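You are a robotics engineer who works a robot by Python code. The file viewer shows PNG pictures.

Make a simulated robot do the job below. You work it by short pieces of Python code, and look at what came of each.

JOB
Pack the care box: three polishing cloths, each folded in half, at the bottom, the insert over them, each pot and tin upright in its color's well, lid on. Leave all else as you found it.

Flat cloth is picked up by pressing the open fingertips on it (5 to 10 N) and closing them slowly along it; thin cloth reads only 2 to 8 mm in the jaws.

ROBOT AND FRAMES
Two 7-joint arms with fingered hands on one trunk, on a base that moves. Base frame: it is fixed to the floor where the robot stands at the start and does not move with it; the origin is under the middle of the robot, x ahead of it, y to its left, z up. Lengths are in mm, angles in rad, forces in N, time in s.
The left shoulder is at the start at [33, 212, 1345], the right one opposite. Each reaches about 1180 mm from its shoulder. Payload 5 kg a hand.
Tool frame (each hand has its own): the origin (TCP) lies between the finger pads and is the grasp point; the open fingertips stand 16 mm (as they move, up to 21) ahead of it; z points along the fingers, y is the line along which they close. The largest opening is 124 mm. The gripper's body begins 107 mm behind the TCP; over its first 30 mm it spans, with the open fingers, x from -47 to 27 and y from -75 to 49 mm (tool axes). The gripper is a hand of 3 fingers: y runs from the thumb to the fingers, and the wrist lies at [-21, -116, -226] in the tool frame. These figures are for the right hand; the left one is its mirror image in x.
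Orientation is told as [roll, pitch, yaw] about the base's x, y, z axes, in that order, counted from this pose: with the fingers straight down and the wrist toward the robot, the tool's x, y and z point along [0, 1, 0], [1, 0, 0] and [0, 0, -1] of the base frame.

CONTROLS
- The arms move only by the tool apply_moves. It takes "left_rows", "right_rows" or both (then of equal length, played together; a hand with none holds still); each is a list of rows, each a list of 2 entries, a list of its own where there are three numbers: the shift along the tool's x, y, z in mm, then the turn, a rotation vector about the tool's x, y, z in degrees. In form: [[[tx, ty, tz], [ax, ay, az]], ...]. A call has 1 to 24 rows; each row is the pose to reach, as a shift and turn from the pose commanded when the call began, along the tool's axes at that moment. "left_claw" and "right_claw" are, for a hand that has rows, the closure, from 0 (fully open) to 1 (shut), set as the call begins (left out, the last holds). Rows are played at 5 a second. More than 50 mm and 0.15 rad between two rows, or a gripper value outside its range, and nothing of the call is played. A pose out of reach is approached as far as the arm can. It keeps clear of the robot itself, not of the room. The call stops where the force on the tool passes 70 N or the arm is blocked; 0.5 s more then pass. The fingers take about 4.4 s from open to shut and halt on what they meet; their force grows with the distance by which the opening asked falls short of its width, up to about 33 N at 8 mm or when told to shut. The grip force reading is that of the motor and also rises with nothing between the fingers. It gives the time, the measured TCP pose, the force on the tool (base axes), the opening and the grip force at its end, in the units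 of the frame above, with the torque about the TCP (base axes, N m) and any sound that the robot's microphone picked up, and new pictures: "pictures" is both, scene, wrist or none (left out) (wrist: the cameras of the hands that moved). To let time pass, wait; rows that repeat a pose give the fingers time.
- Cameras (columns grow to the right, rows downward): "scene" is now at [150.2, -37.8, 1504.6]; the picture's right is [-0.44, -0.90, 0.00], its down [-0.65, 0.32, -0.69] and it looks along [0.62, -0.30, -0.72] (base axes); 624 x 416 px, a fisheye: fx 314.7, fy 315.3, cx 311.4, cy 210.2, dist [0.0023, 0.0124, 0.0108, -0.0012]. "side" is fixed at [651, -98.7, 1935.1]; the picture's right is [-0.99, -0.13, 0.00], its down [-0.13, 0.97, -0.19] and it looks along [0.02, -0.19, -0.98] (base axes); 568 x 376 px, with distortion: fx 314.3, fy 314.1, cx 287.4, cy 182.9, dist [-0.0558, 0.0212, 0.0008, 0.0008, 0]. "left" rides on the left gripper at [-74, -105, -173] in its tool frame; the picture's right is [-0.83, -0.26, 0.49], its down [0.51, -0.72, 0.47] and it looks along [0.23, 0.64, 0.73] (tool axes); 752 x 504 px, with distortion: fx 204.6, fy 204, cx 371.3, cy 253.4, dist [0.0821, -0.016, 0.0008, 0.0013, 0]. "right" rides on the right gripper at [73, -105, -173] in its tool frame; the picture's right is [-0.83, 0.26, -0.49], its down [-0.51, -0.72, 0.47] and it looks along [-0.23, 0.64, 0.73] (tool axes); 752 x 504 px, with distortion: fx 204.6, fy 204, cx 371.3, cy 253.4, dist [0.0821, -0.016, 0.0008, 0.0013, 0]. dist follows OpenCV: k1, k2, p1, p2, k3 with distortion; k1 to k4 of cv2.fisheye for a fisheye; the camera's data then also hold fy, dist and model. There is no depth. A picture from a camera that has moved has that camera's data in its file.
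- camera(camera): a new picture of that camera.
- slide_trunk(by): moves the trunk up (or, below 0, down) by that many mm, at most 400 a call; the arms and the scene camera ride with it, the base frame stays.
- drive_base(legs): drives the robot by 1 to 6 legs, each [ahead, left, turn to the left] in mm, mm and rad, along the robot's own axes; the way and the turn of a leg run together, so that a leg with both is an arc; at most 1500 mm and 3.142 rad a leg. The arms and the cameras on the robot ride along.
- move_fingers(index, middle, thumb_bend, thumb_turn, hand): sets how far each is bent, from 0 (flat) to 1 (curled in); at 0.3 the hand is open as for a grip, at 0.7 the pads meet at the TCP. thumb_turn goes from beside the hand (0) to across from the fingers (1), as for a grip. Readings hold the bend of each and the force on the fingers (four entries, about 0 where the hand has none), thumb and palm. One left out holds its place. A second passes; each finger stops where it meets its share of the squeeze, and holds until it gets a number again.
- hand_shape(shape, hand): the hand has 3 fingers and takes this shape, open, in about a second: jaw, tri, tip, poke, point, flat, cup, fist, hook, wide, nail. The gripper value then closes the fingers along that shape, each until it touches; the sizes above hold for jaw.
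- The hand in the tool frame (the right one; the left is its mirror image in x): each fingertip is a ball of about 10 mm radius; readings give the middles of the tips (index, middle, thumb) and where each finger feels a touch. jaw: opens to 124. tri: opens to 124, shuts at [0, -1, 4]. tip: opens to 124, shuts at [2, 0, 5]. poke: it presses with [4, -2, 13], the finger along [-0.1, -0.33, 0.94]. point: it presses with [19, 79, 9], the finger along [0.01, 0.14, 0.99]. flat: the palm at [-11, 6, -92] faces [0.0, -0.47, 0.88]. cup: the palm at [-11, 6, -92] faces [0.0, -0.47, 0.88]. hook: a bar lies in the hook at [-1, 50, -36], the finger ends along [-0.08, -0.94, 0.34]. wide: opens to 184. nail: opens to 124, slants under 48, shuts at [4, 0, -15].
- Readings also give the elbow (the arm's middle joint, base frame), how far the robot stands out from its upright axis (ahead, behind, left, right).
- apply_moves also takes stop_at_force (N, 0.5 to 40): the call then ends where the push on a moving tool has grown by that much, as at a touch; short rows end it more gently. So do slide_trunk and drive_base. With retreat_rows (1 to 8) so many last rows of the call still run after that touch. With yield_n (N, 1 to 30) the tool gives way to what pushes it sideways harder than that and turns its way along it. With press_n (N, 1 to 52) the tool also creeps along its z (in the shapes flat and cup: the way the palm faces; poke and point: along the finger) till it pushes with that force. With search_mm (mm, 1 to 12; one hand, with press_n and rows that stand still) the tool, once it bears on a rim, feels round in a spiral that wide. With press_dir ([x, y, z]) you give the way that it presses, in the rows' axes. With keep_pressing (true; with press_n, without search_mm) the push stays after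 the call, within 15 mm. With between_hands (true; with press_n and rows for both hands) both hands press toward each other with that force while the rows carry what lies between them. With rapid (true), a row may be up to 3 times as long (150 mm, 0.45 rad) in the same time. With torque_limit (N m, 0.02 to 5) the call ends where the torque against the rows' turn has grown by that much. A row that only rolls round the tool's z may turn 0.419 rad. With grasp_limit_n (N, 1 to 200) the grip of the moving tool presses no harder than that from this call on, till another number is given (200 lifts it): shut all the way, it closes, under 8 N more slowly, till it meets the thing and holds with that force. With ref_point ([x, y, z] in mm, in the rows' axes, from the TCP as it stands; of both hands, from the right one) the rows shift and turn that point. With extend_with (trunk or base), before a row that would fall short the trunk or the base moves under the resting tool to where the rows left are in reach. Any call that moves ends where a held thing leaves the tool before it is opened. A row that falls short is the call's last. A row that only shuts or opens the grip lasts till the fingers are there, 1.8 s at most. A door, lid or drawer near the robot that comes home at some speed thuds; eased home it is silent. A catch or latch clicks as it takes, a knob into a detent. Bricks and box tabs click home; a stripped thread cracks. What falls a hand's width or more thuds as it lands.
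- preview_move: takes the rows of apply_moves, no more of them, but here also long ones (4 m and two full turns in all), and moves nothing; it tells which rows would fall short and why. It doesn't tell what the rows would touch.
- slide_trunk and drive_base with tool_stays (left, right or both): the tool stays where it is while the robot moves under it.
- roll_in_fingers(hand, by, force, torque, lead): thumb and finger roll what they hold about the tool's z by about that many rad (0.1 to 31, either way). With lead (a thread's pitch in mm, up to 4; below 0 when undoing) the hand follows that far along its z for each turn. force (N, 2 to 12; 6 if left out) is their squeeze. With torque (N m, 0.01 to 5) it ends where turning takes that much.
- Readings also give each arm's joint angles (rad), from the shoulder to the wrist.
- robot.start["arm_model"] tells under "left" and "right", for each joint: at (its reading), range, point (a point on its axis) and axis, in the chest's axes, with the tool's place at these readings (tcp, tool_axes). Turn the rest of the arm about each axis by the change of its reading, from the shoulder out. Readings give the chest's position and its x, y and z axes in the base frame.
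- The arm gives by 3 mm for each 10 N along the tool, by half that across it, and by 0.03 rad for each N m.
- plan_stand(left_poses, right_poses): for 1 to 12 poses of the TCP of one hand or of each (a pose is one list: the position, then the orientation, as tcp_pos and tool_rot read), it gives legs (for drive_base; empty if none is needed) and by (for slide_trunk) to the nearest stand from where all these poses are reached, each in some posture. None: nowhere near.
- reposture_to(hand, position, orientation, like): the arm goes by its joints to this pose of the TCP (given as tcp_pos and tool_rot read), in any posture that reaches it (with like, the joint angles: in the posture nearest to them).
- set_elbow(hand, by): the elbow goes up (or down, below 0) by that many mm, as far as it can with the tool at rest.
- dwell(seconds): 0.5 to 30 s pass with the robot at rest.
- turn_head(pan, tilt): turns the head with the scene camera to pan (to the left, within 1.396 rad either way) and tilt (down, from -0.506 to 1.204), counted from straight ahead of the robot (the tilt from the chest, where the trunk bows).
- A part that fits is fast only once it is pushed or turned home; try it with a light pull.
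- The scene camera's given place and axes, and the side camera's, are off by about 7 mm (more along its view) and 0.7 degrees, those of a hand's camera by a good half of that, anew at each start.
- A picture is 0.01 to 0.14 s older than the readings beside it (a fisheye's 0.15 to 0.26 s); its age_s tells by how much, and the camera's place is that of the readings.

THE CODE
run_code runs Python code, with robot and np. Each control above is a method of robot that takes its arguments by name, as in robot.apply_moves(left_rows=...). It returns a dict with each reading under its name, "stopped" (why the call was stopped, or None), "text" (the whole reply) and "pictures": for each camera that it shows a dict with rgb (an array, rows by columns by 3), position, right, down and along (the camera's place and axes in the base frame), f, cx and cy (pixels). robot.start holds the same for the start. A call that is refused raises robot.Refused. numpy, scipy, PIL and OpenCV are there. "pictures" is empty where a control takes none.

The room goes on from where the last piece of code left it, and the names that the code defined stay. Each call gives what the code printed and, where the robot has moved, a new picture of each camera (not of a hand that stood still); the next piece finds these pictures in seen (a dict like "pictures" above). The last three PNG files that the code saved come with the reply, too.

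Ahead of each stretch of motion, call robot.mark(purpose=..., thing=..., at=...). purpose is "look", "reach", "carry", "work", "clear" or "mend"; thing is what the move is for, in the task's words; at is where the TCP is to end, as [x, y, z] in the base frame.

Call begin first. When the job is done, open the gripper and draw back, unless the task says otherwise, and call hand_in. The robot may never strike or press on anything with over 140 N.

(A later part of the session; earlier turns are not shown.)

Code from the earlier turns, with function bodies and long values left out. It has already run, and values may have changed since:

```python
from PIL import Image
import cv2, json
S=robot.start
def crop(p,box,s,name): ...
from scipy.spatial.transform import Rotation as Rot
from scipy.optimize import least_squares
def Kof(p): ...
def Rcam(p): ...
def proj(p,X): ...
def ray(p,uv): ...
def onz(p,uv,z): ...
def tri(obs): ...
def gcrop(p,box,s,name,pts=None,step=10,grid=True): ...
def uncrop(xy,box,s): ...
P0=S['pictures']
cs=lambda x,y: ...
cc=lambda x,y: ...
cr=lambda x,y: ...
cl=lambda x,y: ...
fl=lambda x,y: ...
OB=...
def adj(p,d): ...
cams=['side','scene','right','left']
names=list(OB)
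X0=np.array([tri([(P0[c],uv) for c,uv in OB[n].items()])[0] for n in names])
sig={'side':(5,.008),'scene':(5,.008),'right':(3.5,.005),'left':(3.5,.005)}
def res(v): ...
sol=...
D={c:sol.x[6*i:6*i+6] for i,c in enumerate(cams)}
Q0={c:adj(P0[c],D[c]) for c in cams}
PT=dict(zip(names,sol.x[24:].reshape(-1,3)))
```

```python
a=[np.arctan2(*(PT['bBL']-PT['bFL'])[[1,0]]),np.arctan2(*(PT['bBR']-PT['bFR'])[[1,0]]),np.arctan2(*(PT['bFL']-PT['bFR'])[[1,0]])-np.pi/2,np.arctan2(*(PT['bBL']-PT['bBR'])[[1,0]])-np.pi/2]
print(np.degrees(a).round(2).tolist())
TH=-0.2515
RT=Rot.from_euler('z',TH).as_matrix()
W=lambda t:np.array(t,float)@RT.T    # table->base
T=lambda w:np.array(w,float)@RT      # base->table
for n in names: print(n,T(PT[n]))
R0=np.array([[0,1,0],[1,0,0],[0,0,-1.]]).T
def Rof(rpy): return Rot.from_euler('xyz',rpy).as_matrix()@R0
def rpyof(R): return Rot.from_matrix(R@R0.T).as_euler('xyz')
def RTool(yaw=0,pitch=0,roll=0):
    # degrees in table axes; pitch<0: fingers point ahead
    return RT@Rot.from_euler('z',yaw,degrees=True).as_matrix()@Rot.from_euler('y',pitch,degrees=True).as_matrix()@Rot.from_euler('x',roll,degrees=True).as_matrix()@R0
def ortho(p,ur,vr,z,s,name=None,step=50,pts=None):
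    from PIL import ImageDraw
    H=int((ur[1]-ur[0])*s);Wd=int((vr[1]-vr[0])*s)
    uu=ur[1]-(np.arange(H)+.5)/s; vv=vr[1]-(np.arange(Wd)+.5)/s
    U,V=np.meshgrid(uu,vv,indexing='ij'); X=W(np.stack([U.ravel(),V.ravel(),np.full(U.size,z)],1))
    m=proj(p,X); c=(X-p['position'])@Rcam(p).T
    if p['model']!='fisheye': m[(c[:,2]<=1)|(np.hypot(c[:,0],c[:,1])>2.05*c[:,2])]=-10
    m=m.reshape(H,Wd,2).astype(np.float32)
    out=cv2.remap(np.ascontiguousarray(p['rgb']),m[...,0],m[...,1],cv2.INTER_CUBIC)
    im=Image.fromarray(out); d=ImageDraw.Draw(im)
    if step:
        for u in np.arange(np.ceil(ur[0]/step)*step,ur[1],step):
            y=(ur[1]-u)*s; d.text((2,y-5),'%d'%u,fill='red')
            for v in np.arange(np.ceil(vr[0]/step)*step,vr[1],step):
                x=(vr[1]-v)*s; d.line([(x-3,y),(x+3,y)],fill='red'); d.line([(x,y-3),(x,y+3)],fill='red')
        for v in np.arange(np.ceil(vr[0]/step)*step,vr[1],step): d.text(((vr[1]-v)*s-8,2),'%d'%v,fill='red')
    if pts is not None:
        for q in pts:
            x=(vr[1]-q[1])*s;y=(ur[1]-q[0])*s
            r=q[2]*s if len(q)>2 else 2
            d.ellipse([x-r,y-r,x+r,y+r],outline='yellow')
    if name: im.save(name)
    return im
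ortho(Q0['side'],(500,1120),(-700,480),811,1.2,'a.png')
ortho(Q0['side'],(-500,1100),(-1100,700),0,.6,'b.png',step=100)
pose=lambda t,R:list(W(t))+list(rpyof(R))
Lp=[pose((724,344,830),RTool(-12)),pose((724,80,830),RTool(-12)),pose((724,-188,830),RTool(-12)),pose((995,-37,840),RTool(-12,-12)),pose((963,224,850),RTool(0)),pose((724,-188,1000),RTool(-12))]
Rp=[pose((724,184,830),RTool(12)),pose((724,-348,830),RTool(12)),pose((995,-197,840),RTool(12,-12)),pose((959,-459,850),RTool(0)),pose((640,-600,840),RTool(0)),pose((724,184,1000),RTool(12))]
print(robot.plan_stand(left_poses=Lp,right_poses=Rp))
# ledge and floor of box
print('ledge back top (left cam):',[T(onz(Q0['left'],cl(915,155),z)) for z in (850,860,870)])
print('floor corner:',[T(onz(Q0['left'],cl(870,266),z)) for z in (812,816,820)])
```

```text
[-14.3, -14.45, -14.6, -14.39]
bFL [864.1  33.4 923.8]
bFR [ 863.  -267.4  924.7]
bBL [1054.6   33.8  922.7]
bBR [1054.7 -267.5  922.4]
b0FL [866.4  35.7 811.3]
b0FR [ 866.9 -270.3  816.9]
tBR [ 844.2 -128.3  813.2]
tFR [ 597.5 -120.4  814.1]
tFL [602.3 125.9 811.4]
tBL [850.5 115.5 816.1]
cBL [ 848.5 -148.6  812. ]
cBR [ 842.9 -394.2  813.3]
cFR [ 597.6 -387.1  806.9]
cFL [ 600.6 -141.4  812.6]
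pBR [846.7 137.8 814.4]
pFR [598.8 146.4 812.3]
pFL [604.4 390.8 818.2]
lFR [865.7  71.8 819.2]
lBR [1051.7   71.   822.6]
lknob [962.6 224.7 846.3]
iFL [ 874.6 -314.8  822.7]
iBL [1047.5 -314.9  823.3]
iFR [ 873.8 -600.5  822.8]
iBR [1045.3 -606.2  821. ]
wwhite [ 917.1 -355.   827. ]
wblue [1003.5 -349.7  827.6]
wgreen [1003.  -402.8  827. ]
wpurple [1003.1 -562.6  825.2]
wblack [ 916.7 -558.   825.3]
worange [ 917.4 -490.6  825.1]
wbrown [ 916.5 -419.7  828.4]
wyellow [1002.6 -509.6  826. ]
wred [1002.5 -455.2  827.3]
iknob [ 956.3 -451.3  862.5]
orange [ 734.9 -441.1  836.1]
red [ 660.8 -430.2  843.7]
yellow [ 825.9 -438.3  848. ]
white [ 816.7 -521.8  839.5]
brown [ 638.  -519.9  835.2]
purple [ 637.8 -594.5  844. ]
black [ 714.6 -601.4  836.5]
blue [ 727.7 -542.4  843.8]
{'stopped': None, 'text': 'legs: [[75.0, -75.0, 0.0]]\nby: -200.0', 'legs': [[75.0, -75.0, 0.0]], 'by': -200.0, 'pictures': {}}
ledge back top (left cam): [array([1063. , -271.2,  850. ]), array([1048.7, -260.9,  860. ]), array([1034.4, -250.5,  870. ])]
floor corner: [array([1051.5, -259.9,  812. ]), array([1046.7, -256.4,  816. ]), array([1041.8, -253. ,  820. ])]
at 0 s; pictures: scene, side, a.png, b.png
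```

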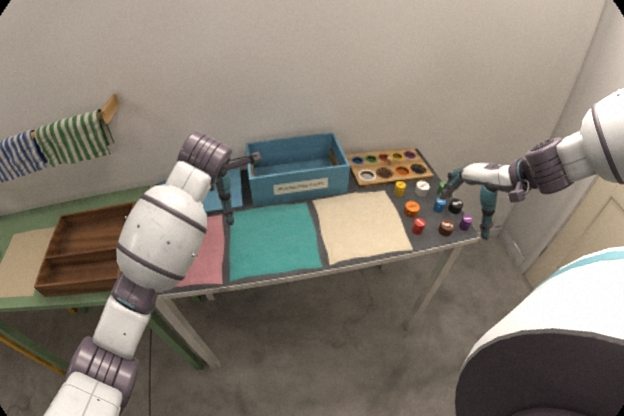

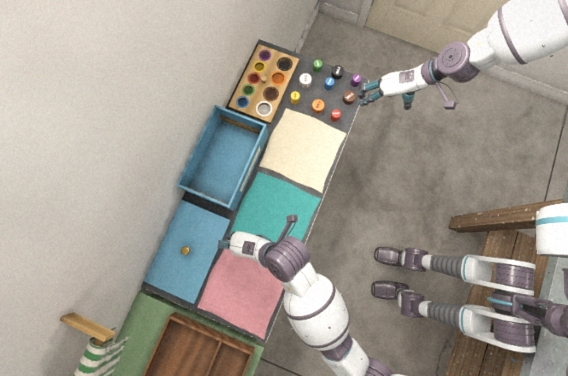

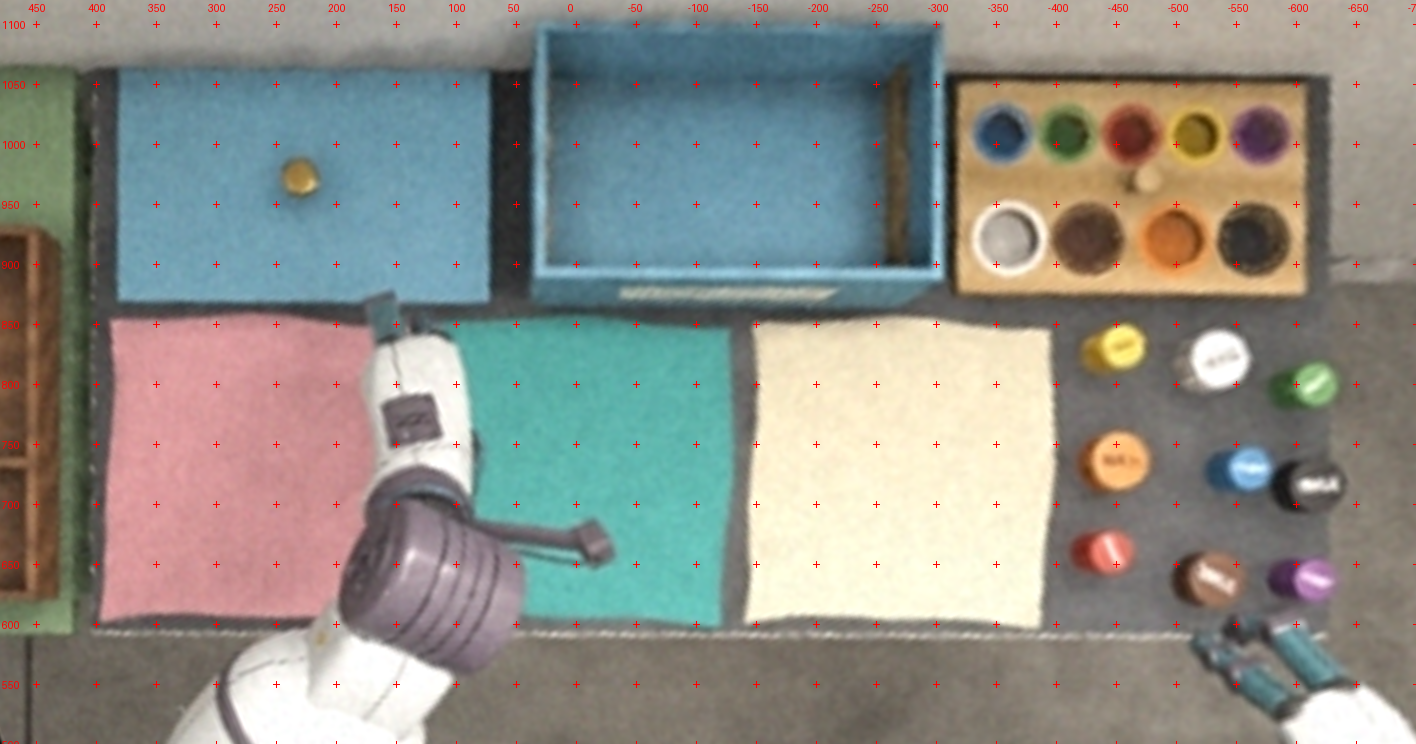

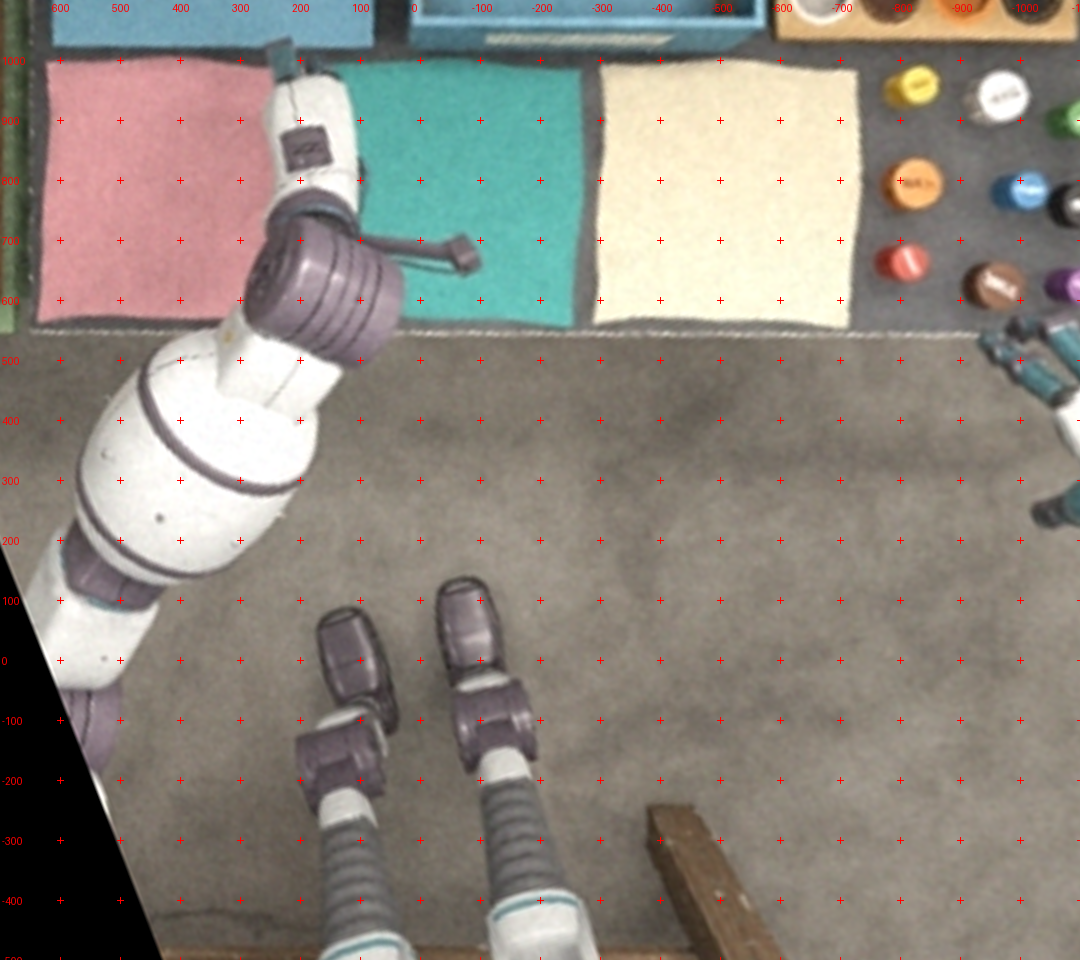

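```python
AM=S['arm_model']
def fk(h,q,full=False):
    m=AM[h];R=np.eye(3);t=np.zeros(3);pts=[]
    for i in range(7):
        p=np.array(m['point'][i]);pts.append(R@p+t)
        Ri=Rot.from_rotvec(np.array(m['axis'][i])/np.linalg.norm(m['axis'][i])*(q[i]-m['at'][i])).as_matrix()
        t=t+R@(p-Ri@p);R=R@Ri
    P=R@np.array(m['tcp'])+t;RR=R@np.array(m['tool_axes']).T
    return (P,RR,np.array(pts)) if full else (P,RR)
CA=np.array(S['chest axes']).T; CP=np.array(S['chest position'])
P,RR,pts=fk('left',S['left_joint angles'],True); print(CA@P+CP,CA@pts[3]+CP)
def ik(h,Pc,Rc,q0,w=3):
    rg=np.array(AM[h]['range']);mid=rg.mean(1);hw=(rg[:,1]-rg[:,0])/2
    def f(q):
        P,R=fk(h,q);return np.r_[P-Pc,300*Rot.from_matrix(R@Rc.T).as_rotvec(),w*((q-mid)/hw)**3]
    s=least_squares(f,np.clip(q0,rg[:,0]+.01,rg[:,1]-.01),bounds=(rg[:,0],rg[:,1]),max_nfev=60)
    return s.x,np.linalg.norm(s.fun[:6]),np.min(np.minimum(s.x-rg[:,0],rg[:,1]-s.x))
for su,sv in[(180,-60),(230,-60)]:
    Cw=RT@CA; Cp=W((su,sv,0))+RT@CP
    print(su,sv)
    for h,Ps in(('left',Lp),('right',Rp)):
        for p in Ps:
            q,e,mg=ik(h,Cw.T@(np.array(p[:3])-Cp),Cw.T@Rof(p[3:]),np.array([.7,.7,-.8,1.7,.2,-1,.8]))
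            _,_,pts=fk(h,q,True)
            print(' ',h,T(p[:3]),np.round(q,2).tolist(),round(e,1),round(mg,2),T(Cw@pts[3]+Cp))
```

```text
[757.3 -82.5 949.9] [ 377.6  256.1 1014.3]
180 -60
  left [724. 344. 830.] [0.39, 1.31, -0.63, 2.02, 0.71, -0.7, 0.65] 0.0 0.49 [ 260.3  608.  1205.1]
  left [724.  80. 830.] [0.79, 0.9, -1.08, 2.16, 0.34, -1.19, 1.0] 0.0 0.35 [ 391.2  506.7 1076.2]
  left [ 724. -188.  830.] [1.09, 0.38, -1.45, 1.95, 0.26, -1.47, 1.29] 0.0 0.54 [ 554.   295.5 1040. ]
  left [995. -37. 840.] [1.03, 0.46, -1.06, 1.53, 0.28, -0.96, 0.84] 0.0 0.86 [ 535.6  336.4 1042. ]
  left [963. 224. 850.] [1.05, 0.82, -1.01, 1.59, 0.64, -1.02, 0.77] 0.0 0.92 [ 474.2  481.3 1114.6]
  left [ 724. -188. 1000.] [1.7, 0.37, -1.73, 2.12, 0.71, -1.48, 1.63] 0.0 0.39 [ 666.4  293.5 1280.8]
  right [724. 184. 830.] [1.16, 0.14, -1.53, 1.75, 0.28, -1.5, 1.37] 0.0 0.51 [ 590.4 -303.2 1050.6]
  right [ 724. -348.  830.] [0.62, 1.16, -0.88, 2.13, 0.51, -0.91, 0.85] 0.0 0.38 [ 310.3 -699.9 1151.1]
  right [ 995. -197.  840.] [0.96, 0.61, -0.94, 1.57, 0.39, -0.88, 0.69] 0.0 0.94 [ 493.  -522.8 1047. ]
  right [ 959. -459.  850.] [0.97, 0.93, -0.88, 1.52, 0.77, -0.92, 0.56] 0.0 0.99 [ 432.1 -637.8 1125.3]
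  right [ 640. -600.  840.] [0.43, 1.68, -0.95, 2.04, 0.38, -0.39, 1.28] 0.0 0.48 [ 229.5 -750.7 1370. ]
  right [ 724.  184. 1000.] [1.73, 0.12, -1.74, 1.92, 0.77, -1.49, 1.68] 0.0 0.52 [ 689.  -292.9 1290.5]
230 -60
  left [724. 344. 830.] [0.33, 1.43, -0.7, 2.12, 0.56, -0.62, 0.85] 0.0 0.4 [ 296.7  621.9 1257. ]
  left [724.  80. 830.] [0.73, 0.94, -1.1, 2.26, 0.27, -1.22, 1.06] 0.0 0.25 [ 416.7  520.3 1079.5]
  left [ 724. -188.  830.] [1.01, 0.38, -1.44, 2.04, 0.18, -1.55, 1.29] 0.0 0.45 [ 578.7  296.6 1014.3]
  left [995. -37. 840.] [0.96, 0.51, -1.04, 1.67, 0.22, -1.03, 0.88] 0.0 0.84 [ 558.   356.5 1027.1]
  left [963. 224. 850.] [1.02, 0.91, -1.05, 1.74, 0.61, -1.03, 0.87] 0.0 0.78 [ 495.7  510.1 1127.4]
  left [ 724. -188. 1000.] [1.74, 0.35, -1.79, 2.22, 0.71, -1.53, 1.75] 0.0 0.29 [ 722.2  280.8 1297.2]
  right [724. 184. 830.] [1.11, 0.14, -1.55, 1.84, 0.23, -1.58, 1.41] 0.0 0.43 [ 625.5 -303.2 1032.4]
  right [ 724. -348.  830.] [0.49, 1.22, -0.82, 2.23, 0.43, -0.91, 0.92] 0.0 0.29 [ 329.2 -712.4 1166.8]
  right [ 995. -197.  840.] [0.89, 0.67, -0.93, 1.71, 0.34, -0.92, 0.76] 0.0 0.8 [ 512.6 -546.5 1040.9]
  right [ 959. -459.  850.] [0.85, 1.0, -0.81, 1.66, 0.73, -0.94, 0.62] 0.0 0.85 [ 441.  -659.3 1125. ]
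  right [ 640. -600.  840.] [0.57, 1.75, -1.18, 2.11, 0.13, -0.37, 1.52] 0.0 0.41 [ 260.  -748.8 1397.5]
  right [ 724.  184. 1000.] [1.76, 0.09, -1.79, 2.01, 0.78, -1.53, 1.81] 0.0 0.48 [ 741.  -277.9 1306.8]
at 0 s; pictures: none, as the robot has not moved
```

```python
ST={'r':S}
def upd(r):
    ST['r']=r; return r
def cur(h):
    r=ST['r']; return T(r[h+'_tcp_pos']),Rof(r[h+'_tool_rot'])
def angs(R):
    y,p,ro=Rot.from_matrix(RT.T@R@R0.T).as_euler('ZYX',degrees=True); return np.array([y,p,ro])
def show(r=None,hs=('left','right'),tips=False):
    r=r or ST['r']
    print('t',r['time'],'stopped:',r['stopped'])
    for h in hs:
        print(' ',h,'T',T(r[h+'_tcp_pos']),'ypr',angs(Rof(r[h+'_tool_rot'])),'F',T(r[h+'_ft_force']),'M',np.round(T(r[h+'_wrist_torque']),2).tolist(),'w',r[h+'_grip_width'],'gf',r[h+'_gripper_force'],'ff',r[h+'_finger forces'],'elb',T(r[h+'_elbow']))
        if tips: print('     tips',r[h+'_fingertips'],'bend',r[h+'_bend'],'q',r[h+'_joint angles'])
robot.mark(purpose='reach',thing='teal polishing cloth',at=[757.6,-82.4,950.4])
r=upd(robot.drive_base(legs=[[171.5,-83,-0.2515]],tool_stays='left'))
print(r['text']); show()
```

```text
time: 4.3
left_tcp_pos: [758.6, -80.2, 949.8]
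left_tool_rot: [0.002, -0.005, -0.01]
left_ft_force: [0.2, -0.5, -0.1]
left_wrist_torque: [0.07, 0.03, 0.04]
left_grip_width: 123.7
left_gripper_force: 0.0
left_shape: jaw
left_bend: [0.3, 0.3, 0.3, 0.97]
left_finger forces: [0.0, 0.0, 0.1, 0.1, 0.0, 0.0]
left_fingertips: [[-8.9, 71.4, 3.9], [16.1, 71.2, 4.7], [0.3, -71.9, 2.1]]
left_joint angles: [0.623, 0.611, -0.578, 2.26, 0.22, -1.772, 0.972]
left_elbow: [476.0, 304.0, 979.2]
right_tcp_pos: [410.7, -744.9, 1014.2]
right_tool_rot: [0.007, -0.005, -0.252]
right_ft_force: [0.2, -0.2, -0.1]
right_wrist_torque: [0.0, 0.03, 0.0]
right_grip_width: 123.7
right_gripper_force: 0.0
right_shape: jaw
right_bend: [0.3, 0.3, 0.3, 0.97]
right_finger forces: [0.0, 0.0, 0.1, 0.0, 0.0, 0.1]
right_fingertips: [[8.9, 71.5, 3.8], [-16.1, 71.6, 4.2], [0.4, -72.4, 1.2]]
right_joint angles: [0.408, 2.164, -0.948, 2.251, 0.208, -0.164, 1.7]
right_elbow: [20.1, -709.8, 1588.0]
trunk travel left (down, up): [-528.0, 35.0]
robot x, y, heading: [160.8, -100.7, -0.258]
stands out: [670.0, 260.0, 560.0, 710.0]
chest position: [173.3, -104.3, 1349.7]
chest axes: [[0.9365, -0.2415, -0.2543], [0.2498, 0.9683, 0.0003], [0.2462, -0.0638, 0.9671]]
head pan, tilt: [-0.456, 0.806]
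t 4.3 stopped: None
  left T [754.7 111.1 949.8] ypr [13.8 -0.3  0.1] F [ 0.3 -0.4 -0.1] M [0.06, 0.05, 0.04] w 123.7 gf 0.0 ff [0.0, 0.0, 0.1, 0.1, 0.0, 0.0] elb [385.4 412.9 979.2]
  right T [ 583.2 -619.3 1014.2] ypr [-0.  -0.3  0.4] F [ 0.2 -0.1 -0.1] M [-0.01, 0.03, 0.0] w 123.7 gf 0.0 ff [0.0, 0.0, 0.1, 0.0, 0.0, 0.1] elb [ 196.1 -682.5 1588. ]
at 4 s; pictures: scene, right, side
```

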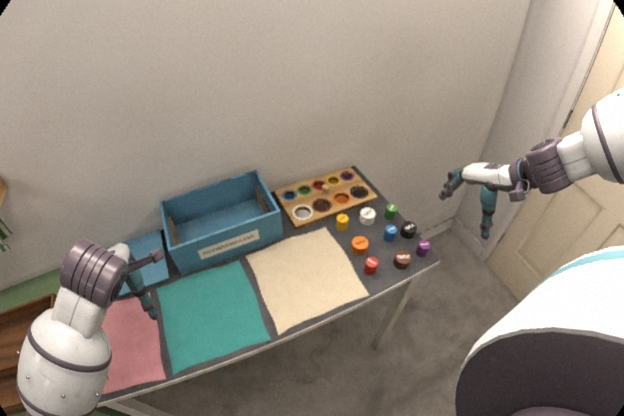

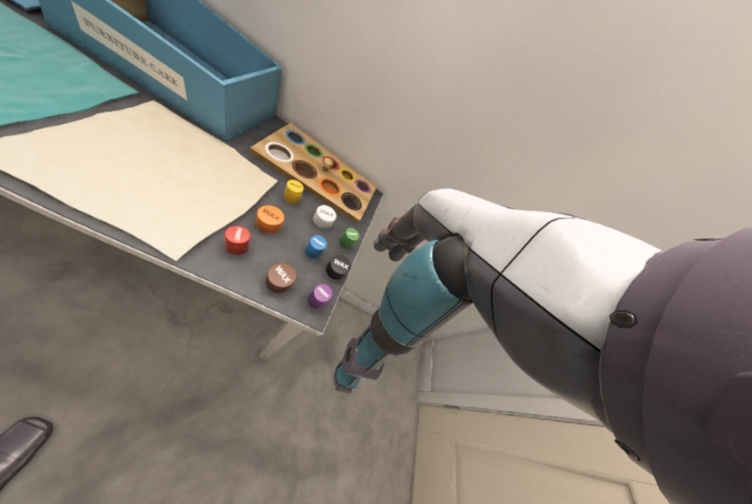

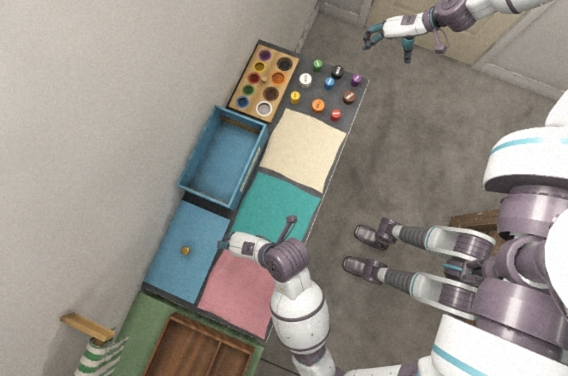

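```python
P1=dict(seen)
from scipy.spatial.transform import Slerp
def dense(start,wps,blend):
    Ps=[np.array(start[0],float)]+[np.array(w[0],float) for w in wps]
    Rs=[start[1]]
    for w in wps: Rs.append(w[1] if w[1] is not None else Rs[-1])
    L=[max(np.linalg.norm(Ps[i+1]-Ps[i]),330*np.linalg.norm(Rot.from_matrix(Rs[i+1]@Rs[i].T).as_rotvec()),1e-3) for i in range(len(wps))]
    return np.array(Ps),Rs,np.array(L)
def sample(Ps,Rs,L,blend,ss):
    cum=np.r_[0,np.cumsum(L)];sl=Slerp(cum,Rot.from_matrix(np.array(Rs)))
    lin=lambda s:np.array([np.interp(s,cum,Ps[:,k]) for k in range(3)])
    out=[]
    for s in ss:
        s=min(s,cum[-1]);p=lin(s)
        for i in range(1,len(L)):
            b=min(blend,L[i-1]/2,L[i]/2)
            if b>0 and abs(s-cum[i])<b:
                t=(s-cum[i]+b)/(2*b);p=(1-t)**2*lin(cum[i]-b)+2*t*(1-t)*Ps[i]+t*t*lin(cum[i]+b)
        out.append((p,sl([s]).as_matrix()[0]))
    return out
def ease(n):
    w=np.array([min(1,(i+1)/2.5,(n-i)/3.) for i in range(n)]);return np.cumsum(w)/w.sum(),w.max()/w.sum()
def torows(start,poses):
    p0,Rr=start
    return [[(Rr.T@W(p-p0)).round(2).tolist(),np.degrees(Rot.from_matrix(Rr.T@R).as_rotvec()).round(3).tolist()] for p,R in poses]
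def plan(left=None,right=None,step=40,blend=30,n=None,hold=0,starts=None):
    G={h:w for h,w in(('left',left),('right',right)) if w is not None}
    st={h:(starts[h] if starts and h in starts else cur(h)) for h in G}
    Dn={h:dense(st[h],G[h],blend) for h in G}
    if len(G)==2 and len(G['left'])==len(G['right']):
        Lm=np.maximum(Dn['left'][2],Dn['right'][2]);Dn={h:(Dn[h][0],Dn[h][1],Lm) for h in G}
    Lmax=max(d[2].sum() for d in Dn.values())
    if n is None:
        n=1
        while ease(n)[1]*Lmax>step: n+=1
    f=ease(n)[0];out={}
    for h in G:
        ps=sample(*Dn[h],blend,f*Dn[h][2].sum());ps+=[ps[-1]]*hold
        out[h+'_rows']=torows(st[h],ps)
    return out
def prev(**k):
    pl=plan(**k);print(len(list(pl.values())[0]),'rows');print(robot.preview_move(**pl)['text'])
def go(left=None,right=None,step=40,blend=30,n=None,hold=0,tips=False,starts=None,**k):
    pl=plan(left,right,step,blend,n,hold,starts)
    r=upd(robot.apply_moves(**pl,**k));show(r,[h for h in('left','right') if h+'_rows' in pl],tips);return r
def mark(purpose,thing,at): robot.mark(purpose=purpose,thing=thing,at=[float(x) for x in W(at).round(1)])
mark('look','polishing cloths and care box',cur('left')[0])
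r=upd(robot.turn_head(pan=-0.1,tilt=0.85))
P2=r['pictures']
for d,yw in[(80,12),(85,12),(80,16),(75,16)]:
    print(d,yw)
    prev(left=[((727,-2+d,870),RTool(-yw))],right=[((727,-2-d,870),RTool(yw))],step=45)
ortho(Q0['side']|{'rgb':P1['side']['rgb']},(560,900),(-420,420),812,1.6,'a.png')
```

```text
80 12
15 rows
every row is in reach
left fingertips at the last pose, as now bent (base frame): [[783.0, -145.0, 866.0], [794.0, -123.0, 865.0], [659.0, -73.0, 868.0]]
right fingertips at the last pose, as now bent (base frame): [[755.0, -254.0, 866.0], [755.0, -279.0, 865.0], [611.0, -257.0, 868.0]]
85 12
15 rows
every row is in reach
left fingertips at the last pose, as now bent (base frame): [[784.0, -140.0, 866.0], [795.0, -118.0, 865.0], [660.0, -68.0, 868.0]]
right fingertips at the last pose, as now bent (base frame): [[753.0, -259.0, 866.0], [753.0, -284.0, 865.0], [610.0, -262.0, 868.0]]
80 16
15 rows
every row is in reach
left fingertips at the last pose, as now bent (base frame): [[780.0, -149.0, 866.0], [793.0, -128.0, 865.0], [661.0, -69.0, 868.0]]
right fingertips at the last pose, as now bent (base frame): [[754.0, -249.0, 866.0], [756.0, -274.0, 865.0], [611.0, -262.0, 868.0]]
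75 16
15 rows
every row is in reach
left fingertips at the last pose, as now bent (base frame): [[779.0, -154.0, 866.0], [791.0, -132.0, 865.0], [660.0, -74.0, 868.0]]
right fingertips at the last pose, as now bent (base frame): [[755.0, -244.0, 866.0], [757.0, -269.0, 865.0], [613.0, -257.0, 868.0]]
at 6 s; pictures: scene, side, a.png
```

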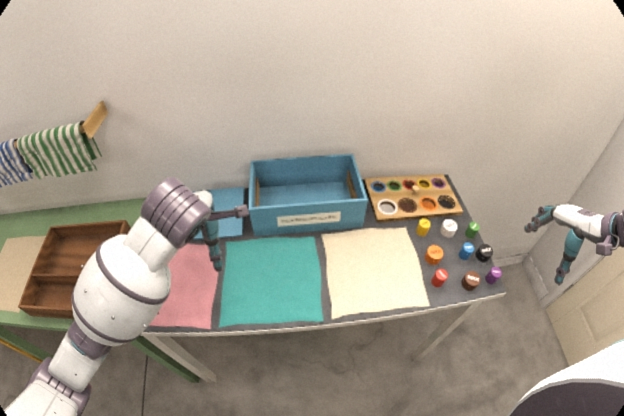

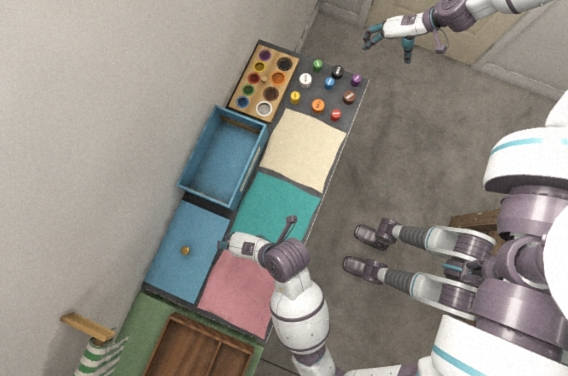

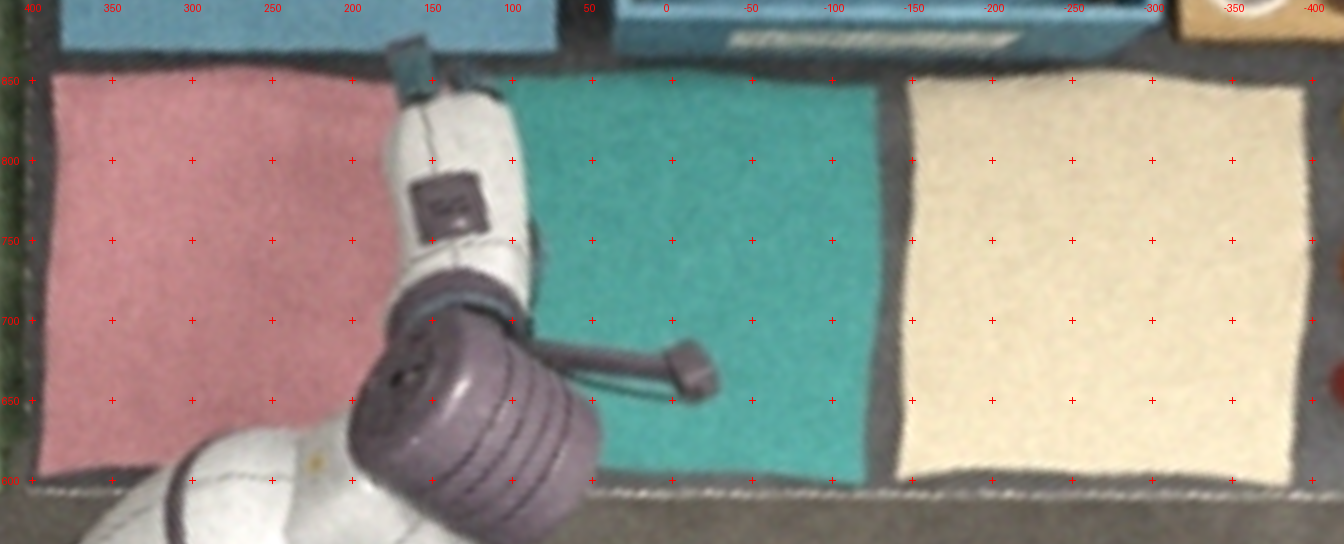

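```python
YW=12;DV=80
mark('reach','teal polishing cloth',(726,-2,860))
r=go(left=[((727,-2+DV,862),RTool(-YW))],right=[((715,-110,900),RTool(YW)),((725,-2-DV,862),RTool(YW))],step=45,left_claw=0.55,right_claw=0.55,tips=True)
print(r['text'])
```

```text
t 9.7 stopped: None
  left T [726.8  78.  862.4] ypr [-11.9   0.1   0. ] F [-0.2 -0.3  0.3] M [0.05, -0.01, 0.03] w 54.6 gf 0.1 ff [0.1, 0.1, 0.0, 0.0, 0.0, 0.1] elb [338.2 451.3 989.9]
     tips [[-8.2, 37.4, 5.3], [14.9, 37.9, 5.4], [0.1, -38.0, 4.5]] bend [0.52, 0.52, 0.52, 1.0] q [0.518, 0.716, -0.667, 2.203, 0.342, -1.358, 0.698]
  right T [724.8 -81.6 862.3] ypr [11.8  0.1 -0.1] F [0.3 0.2 0.2] M [-0.02, 0.06, 0.0] w 55.6 gf 0.0 ff [0.0, 0.0, 0.0, 0.0, 0.0, 0.0] elb [ 412.5 -504.2  977.8]
     tips [[8.1, 37.6, 5.0], [-14.4, 35.8, 5.0], [0.2, -38.9, 4.1]] bend [0.52, 0.52, 0.52, 1.0] q [0.705, 0.571, -0.934, 2.155, 0.23, -1.473, 0.871]
time: 9.7
left_tcp_pos: [723.4, -105.3, 862.4]
left_tool_rot: [0.0, 0.001, -0.459]
left_ft_force: [-0.3, -0.2, 0.3]
left_wrist_torque: [0.05, -0.02, 0.03]
left_grip_width: 54.6
left_gripper_force: 0.1
left_shape: jaw
left_bend: [0.52, 0.52, 0.52, 1.0]
left_finger forces: [0.1, 0.1, 0.0, 0.0, 0.0, 0.1]
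left_fingertips: [[-8.2, 37.4, 5.3], [14.9, 37.9, 5.4], [0.1, -38.0, 4.5]]
left_joint angles: [0.518, 0.716, -0.667, 2.203, 0.342, -1.358, 0.698]
left_elbow: [439.9, 352.9, 989.9]
right_tcp_pos: [681.7, -259.4, 862.3]
right_tool_rot: [-0.002, 0.002, -0.045]
right_ft_force: [0.3, 0.1, 0.2]
right_wrist_torque: [-0.01, 0.06, 0.0]
right_grip_width: 55.6
right_gripper_force: 0.0
right_shape: jaw
right_bend: [0.52, 0.52, 0.52, 1.0]
right_finger forces: [0.0, 0.0, 0.0, 0.0, 0.0, 0.0]
right_fingertips: [[8.1, 37.6, 5.0], [-14.4, 35.8, 5.0], [0.2, -38.9, 4.1]]
right_joint angles: [0.705, 0.571, -0.934, 2.155, 0.23, -1.473, 0.871]
right_elbow: [274.0, -591.0, 977.8]
left joints allow a turn about the tool's z of: [4.189, -1.047]
right joints allow a turn about the tool's z of: [0.873, -4.189]
trunk travel left (down, up): [-528.0, 35.0]
robot x, y, heading: [160.8, -100.7, -0.258]
stands out: [640.0, 260.0, 600.0, 540.0]
chest position: [172.7, -103.6, 1350.1]
chest axes: [[0.9368, -0.2417, -0.2529], [0.2498, 0.9683, -0.0001], [0.2449, -0.0631, 0.9675]]
head pan, tilt: [-0.099, 0.85]
at 10 s; pictures: scene, right, left, side
```

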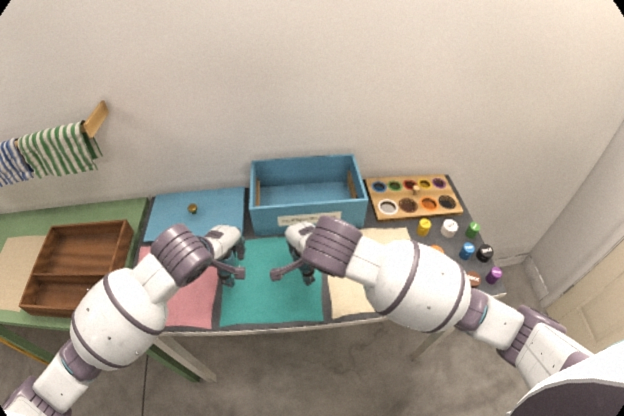

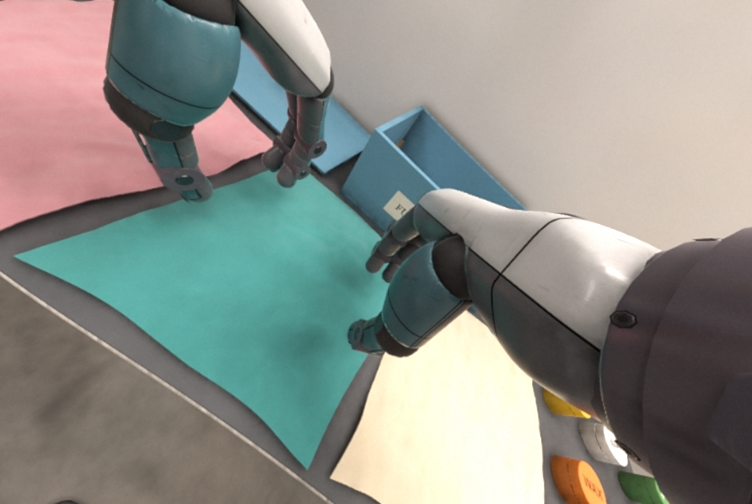

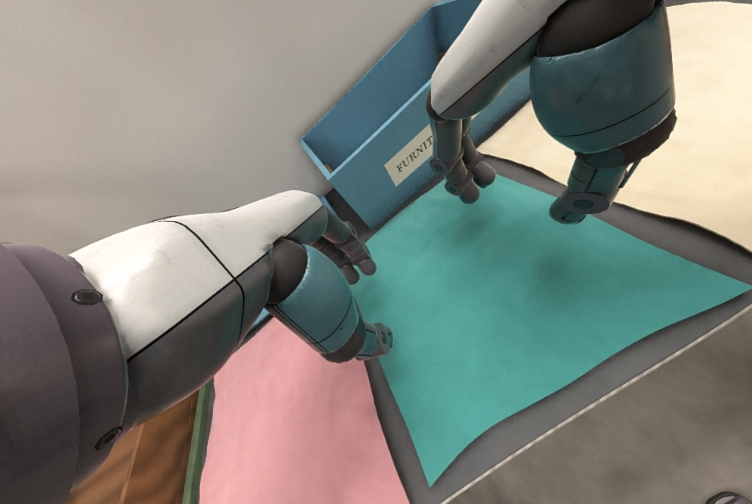

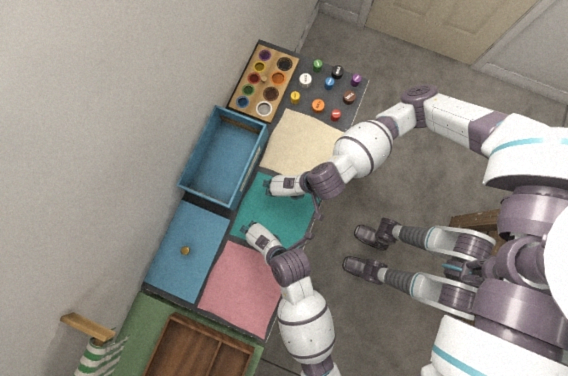

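```python
DC={c:np.r_[Rcam(P0[c])@D[c][:3],Rcam(P0[c])@D[c][3:]] for c in cams}
def cal(c,p=None):
    p=p or seen[c];R=Rcam(p);return adj(p,np.r_[R.T@DC[c][:3],R.T@DC[c][3:]])
def tipsT(h,r=None):
    r=r or ST['r'];return T(np.array(r[h+'_tcp_pos'])+np.array(r[h+'_fingertips'])@Rof(r[h+'_tool_rot']).T)
P3=dict(seen);R3=ST['r']
pts=[(t[0],t[1],10) for h in('left','right') for t in tipsT(h)]
a=ortho(cal('left'),(570,890),(-170,170),812,2,pts=pts);b=ortho(cal('right'),(570,890),(-170,170),812,2,pts=pts)
def cat(ims,name):
    im=Image.new('RGB',(sum(i.width for i in ims),max(i.height for i in ims)));x=0
    for i in ims: im.paste(i,(x,0));x+=i.width
    im.save(name)
cat([a,b],'a.png')
gcrop(cal('left'),(400,80,700,280),4,'b.png',W(tipsT('right')),grid=False)
gcrop(cal('right'),(80,60,380,260),4,'c.png',W(tipsT('left')),grid=False)
```

```text
at 10 s; pictures: a.png, b.png, c.png
```

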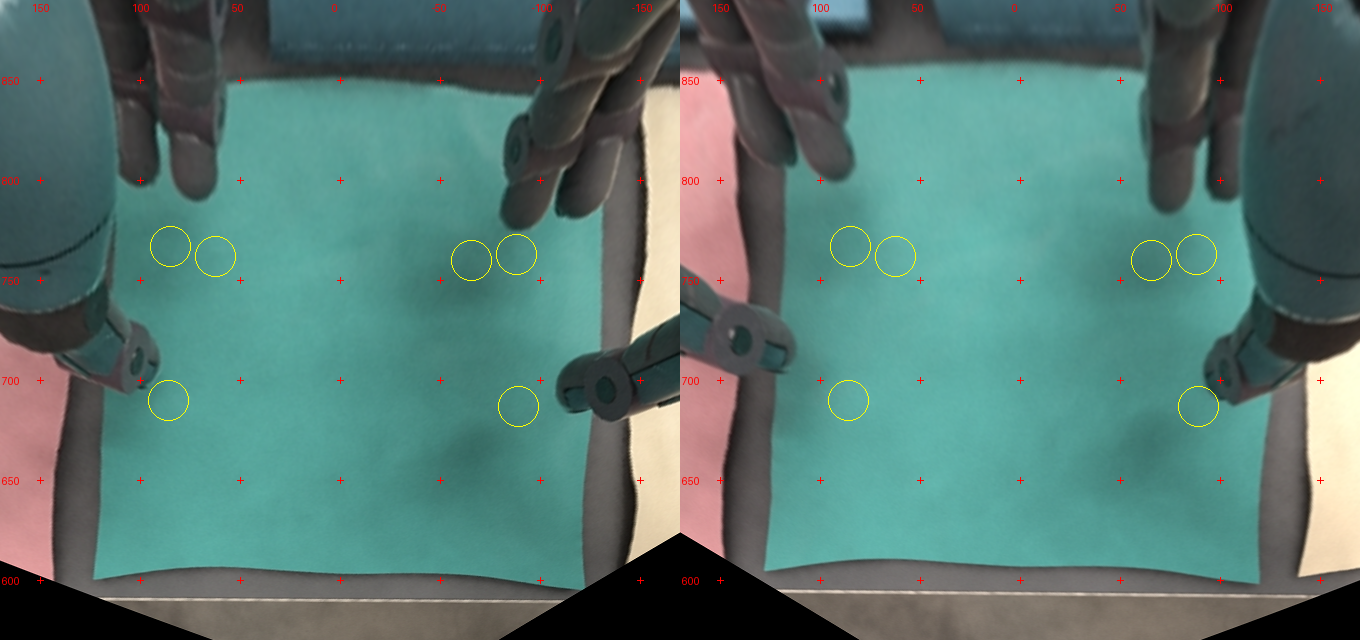

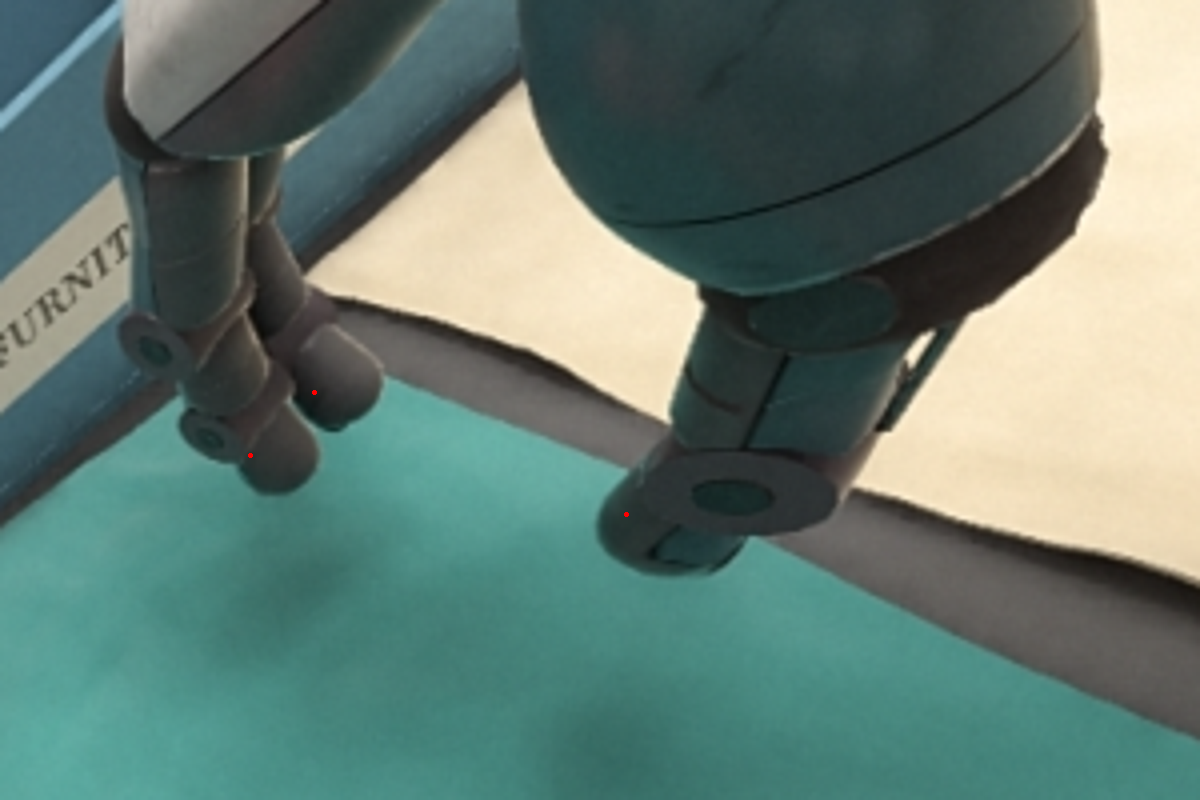

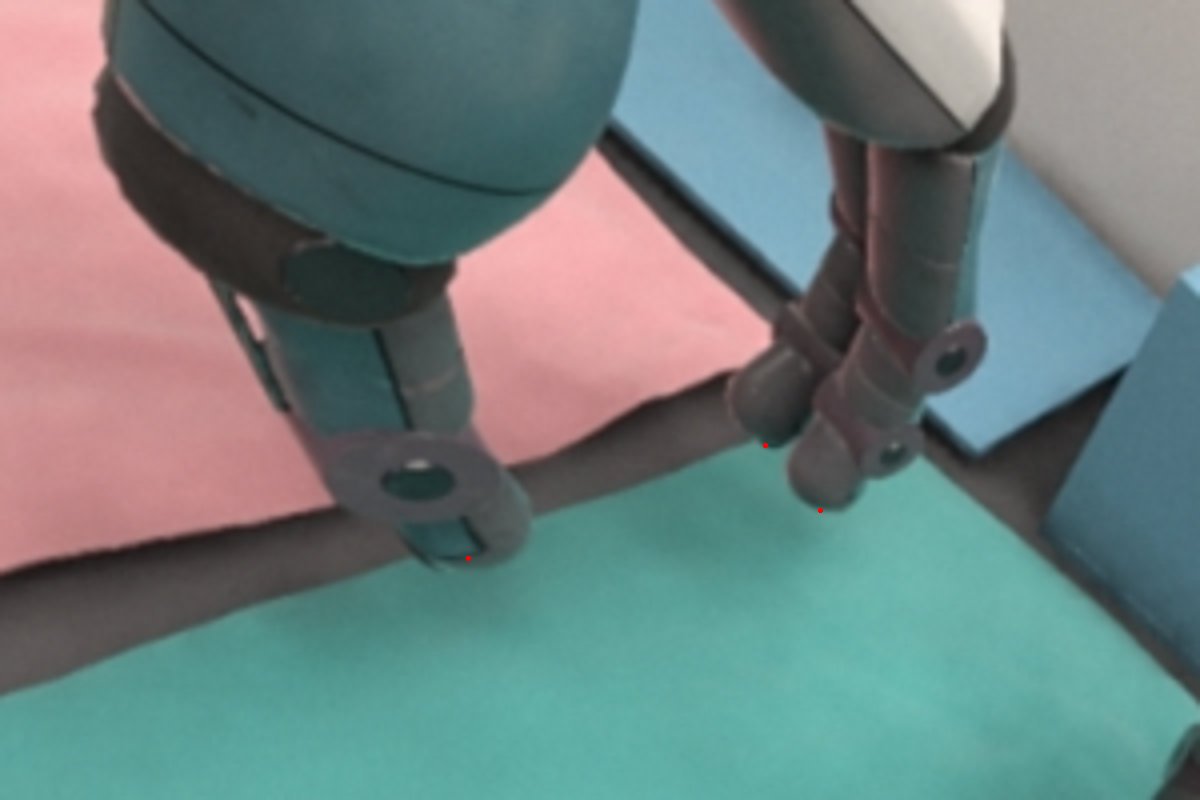

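```python
r=go(left=[((726.5,-2+DV,836),RTool(-YW))],right=[((728.5,-2-DV,836),RTool(YW))],step=12)
Z=[[0,0,0],[0,0,0]]
r=upd(robot.apply_moves(left_rows=[Z]*6,right_rows=[Z]*6,press_n=7));show(tips=True)
print(tipsT('left'),tipsT('right'))
print(r['text'][:400])
```

```text
t 10.8 stopped: None
  left T [726.4  77.5 835.6] ypr [-11.9   0.1  -0.1] F [ 0.2 -0.3  0. ] M [0.05, 0.02, 0.02] w 54.6 gf 0.2 ff [0.0, 0.0, 0.0, 0.0, 0.0, 0.0] elb [327.6 448.5 984. ]
  right T [728.3 -82.2 835.2] ypr [12.3  0.1 -0.1] F [ 0.  -0.1  0. ] M [0.02, 0.0, -0.01] w 55.6 gf 0.1 ff [0.0, 0.1, 0.0, 0.1, 0.0, 0.0] elb [ 406.9 -506.7  976.1]
t 12.5 stopped: None
  left T [725.9  77.7 819.2] ypr [-11.9   0.1  -0.1] F [ 0.  -0.2  0.1] M [0.04, 0.02, 0.01] w 54.6 gf 0.2 ff [0.0, 0.0, 0.0, 0.0, 0.1, 0.0] elb [322.1 446.2 981. ]
     tips [[-8.2, 37.4, 5.3], [14.9, 37.9, 5.4], [0.1, -38.0, 4.5]] bend [0.52, 0.52, 0.52, 1.0] q [0.473, 0.703, -0.686, 2.14, 0.291, -1.272, 0.695]
  right T [728.7 -81.5 822.1] ypr [12.3 -0.6  0.1] F [-0.6 -0.9  6.9] M [0.1, -0.22, 0.0] w 55.6 gf 0.1 ff [0.8, 0.0, 0.0, 0.1, 0.2, 0.0] elb [ 399.5 -506.4  972.9]
     tips [[8.1, 35.8, 5.3], [-14.4, 35.8, 5.0], [0.2, -38.9, 4.1]] bend [0.53, 0.52, 0.52, 1.0] q [0.674, 0.578, -0.962, 2.093, 0.187, -1.374, 0.876]
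[[760.8  62.  813.9]
 [766.1  84.5 813.7]
 [688.7  85.6 814.7]] [[762.  -66.  817.2]
 [766.8 -87.9 817.4]
 [690.7 -89.6 817.6]]
time: 12.5
left_tcp_pos: [722.4, -105.4, 819.2]
left_tool_rot: [-0.002, 0.001, -0.459]
left_ft_force: [0.0, -0.2, 0.1]
left_mean force: [0.12, -0.2, 0.13]
left_wrist_torque: [0.04, 0.01, 0.01]
left_grip_width: 54.6
left_gripper_force: 0.2
left_shape: jaw
left_bend: [0.52, 0.52, 0.52, 1.0]
left_finger forces: [0.0, 0.0, 0.0, 0.0, 0.1, 0.0]
left_fingertips: [[-8.2, 37.4, 5.3], [14.9, 37.9, 5.4], [0.
at 12 s; pictures: scene, right, left, side
```

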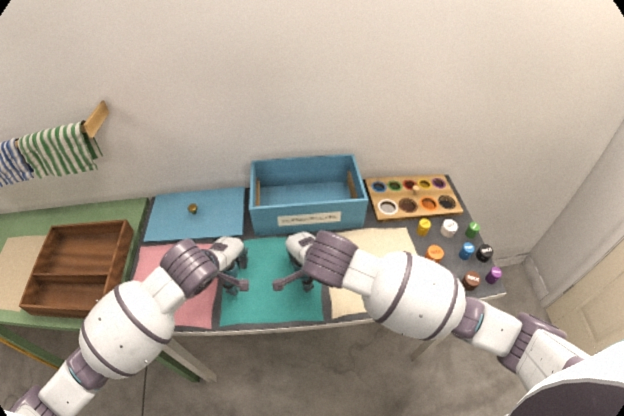

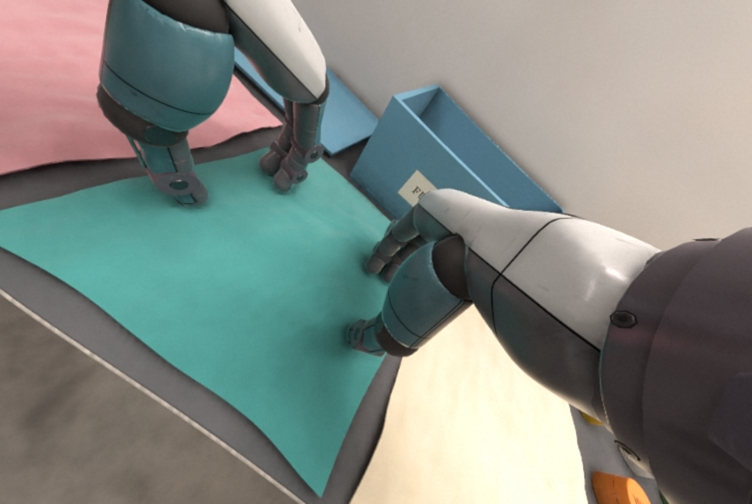

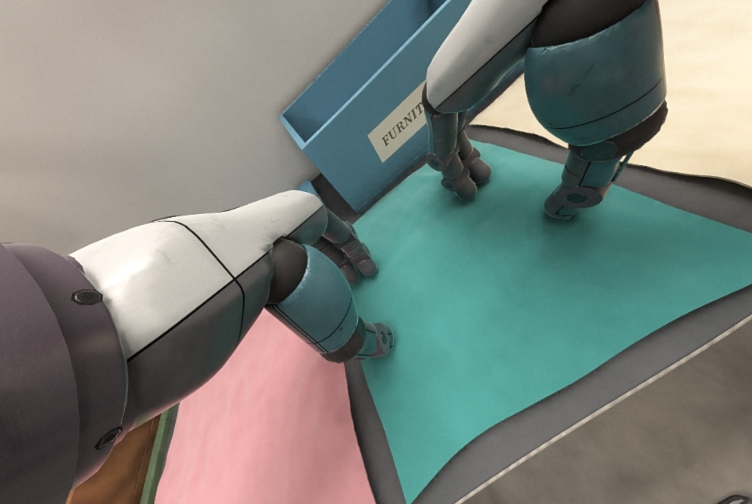

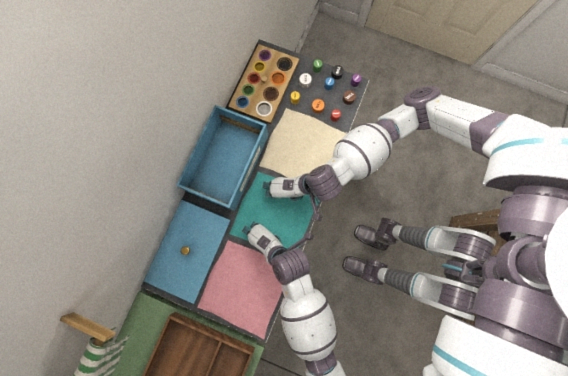

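```python
def tiltrows(h,deg,n):
    p,R=cur(h);ax=R.T@W((0,1,0))
    return [[[0,0,0],(ax*deg*min(1,(i+1)/2)).round(3).tolist()] for i in range(n)]
r=upd(robot.apply_moves(left_rows=tiltrows('left',-1.2,6),right_rows=tiltrows('right',-1.3,6),press_n=7));show(tips=True)
print(tipsT('left'),tipsT('right'))
```

```text
t 13.8 stopped: None
  left T [725.6  77.8 817.4] ypr [-12.2  -0.6   0. ] F [-1.  -0.2  6.9] M [0.14, 0.3, 0.04] w 55.9 gf 0.1 ff [0.0, 0.1, 0.0, 0.0, 3.3, 0.1] elb [318.6 447.3 980. ]
     tips [[-8.2, 37.4, 5.3], [14.9, 37.9, 5.4], [0.1, -38.0, 4.5]] bend [0.52, 0.52, 0.52, 1.0] q [0.464, 0.707, -0.686, 2.142, 0.279, -1.255, 0.695]
  right T [727.6 -82.2 822.1] ypr [12.3 -1.  -0.2] F [0.5 0.1 6.5] M [-0.0, 0.29, 0.01] w 55.6 gf 0.1 ff [0.0, 0.1, 0.0, 0.0, 6.3, 0.1] elb [ 398.9 -506.8  971.9]
     tips [[8.8, 38.5, 4.8], [-14.4, 35.8, 5.0], [0.3, -38.0, 3.9]] bend [0.52, 0.52, 0.52, 1.0] q [0.67, 0.579, -0.963, 2.096, 0.176, -1.372, 0.878]
[[760.4  61.9 812.5]
 [765.8  84.4 812.4]
 [688.5  85.9 812.5]] [[763.5 -65.4 818. ]
 [765.8 -88.7 817.8]
 [690.5 -90.  817.5]]
at 14 s; pictures: scene, side
```

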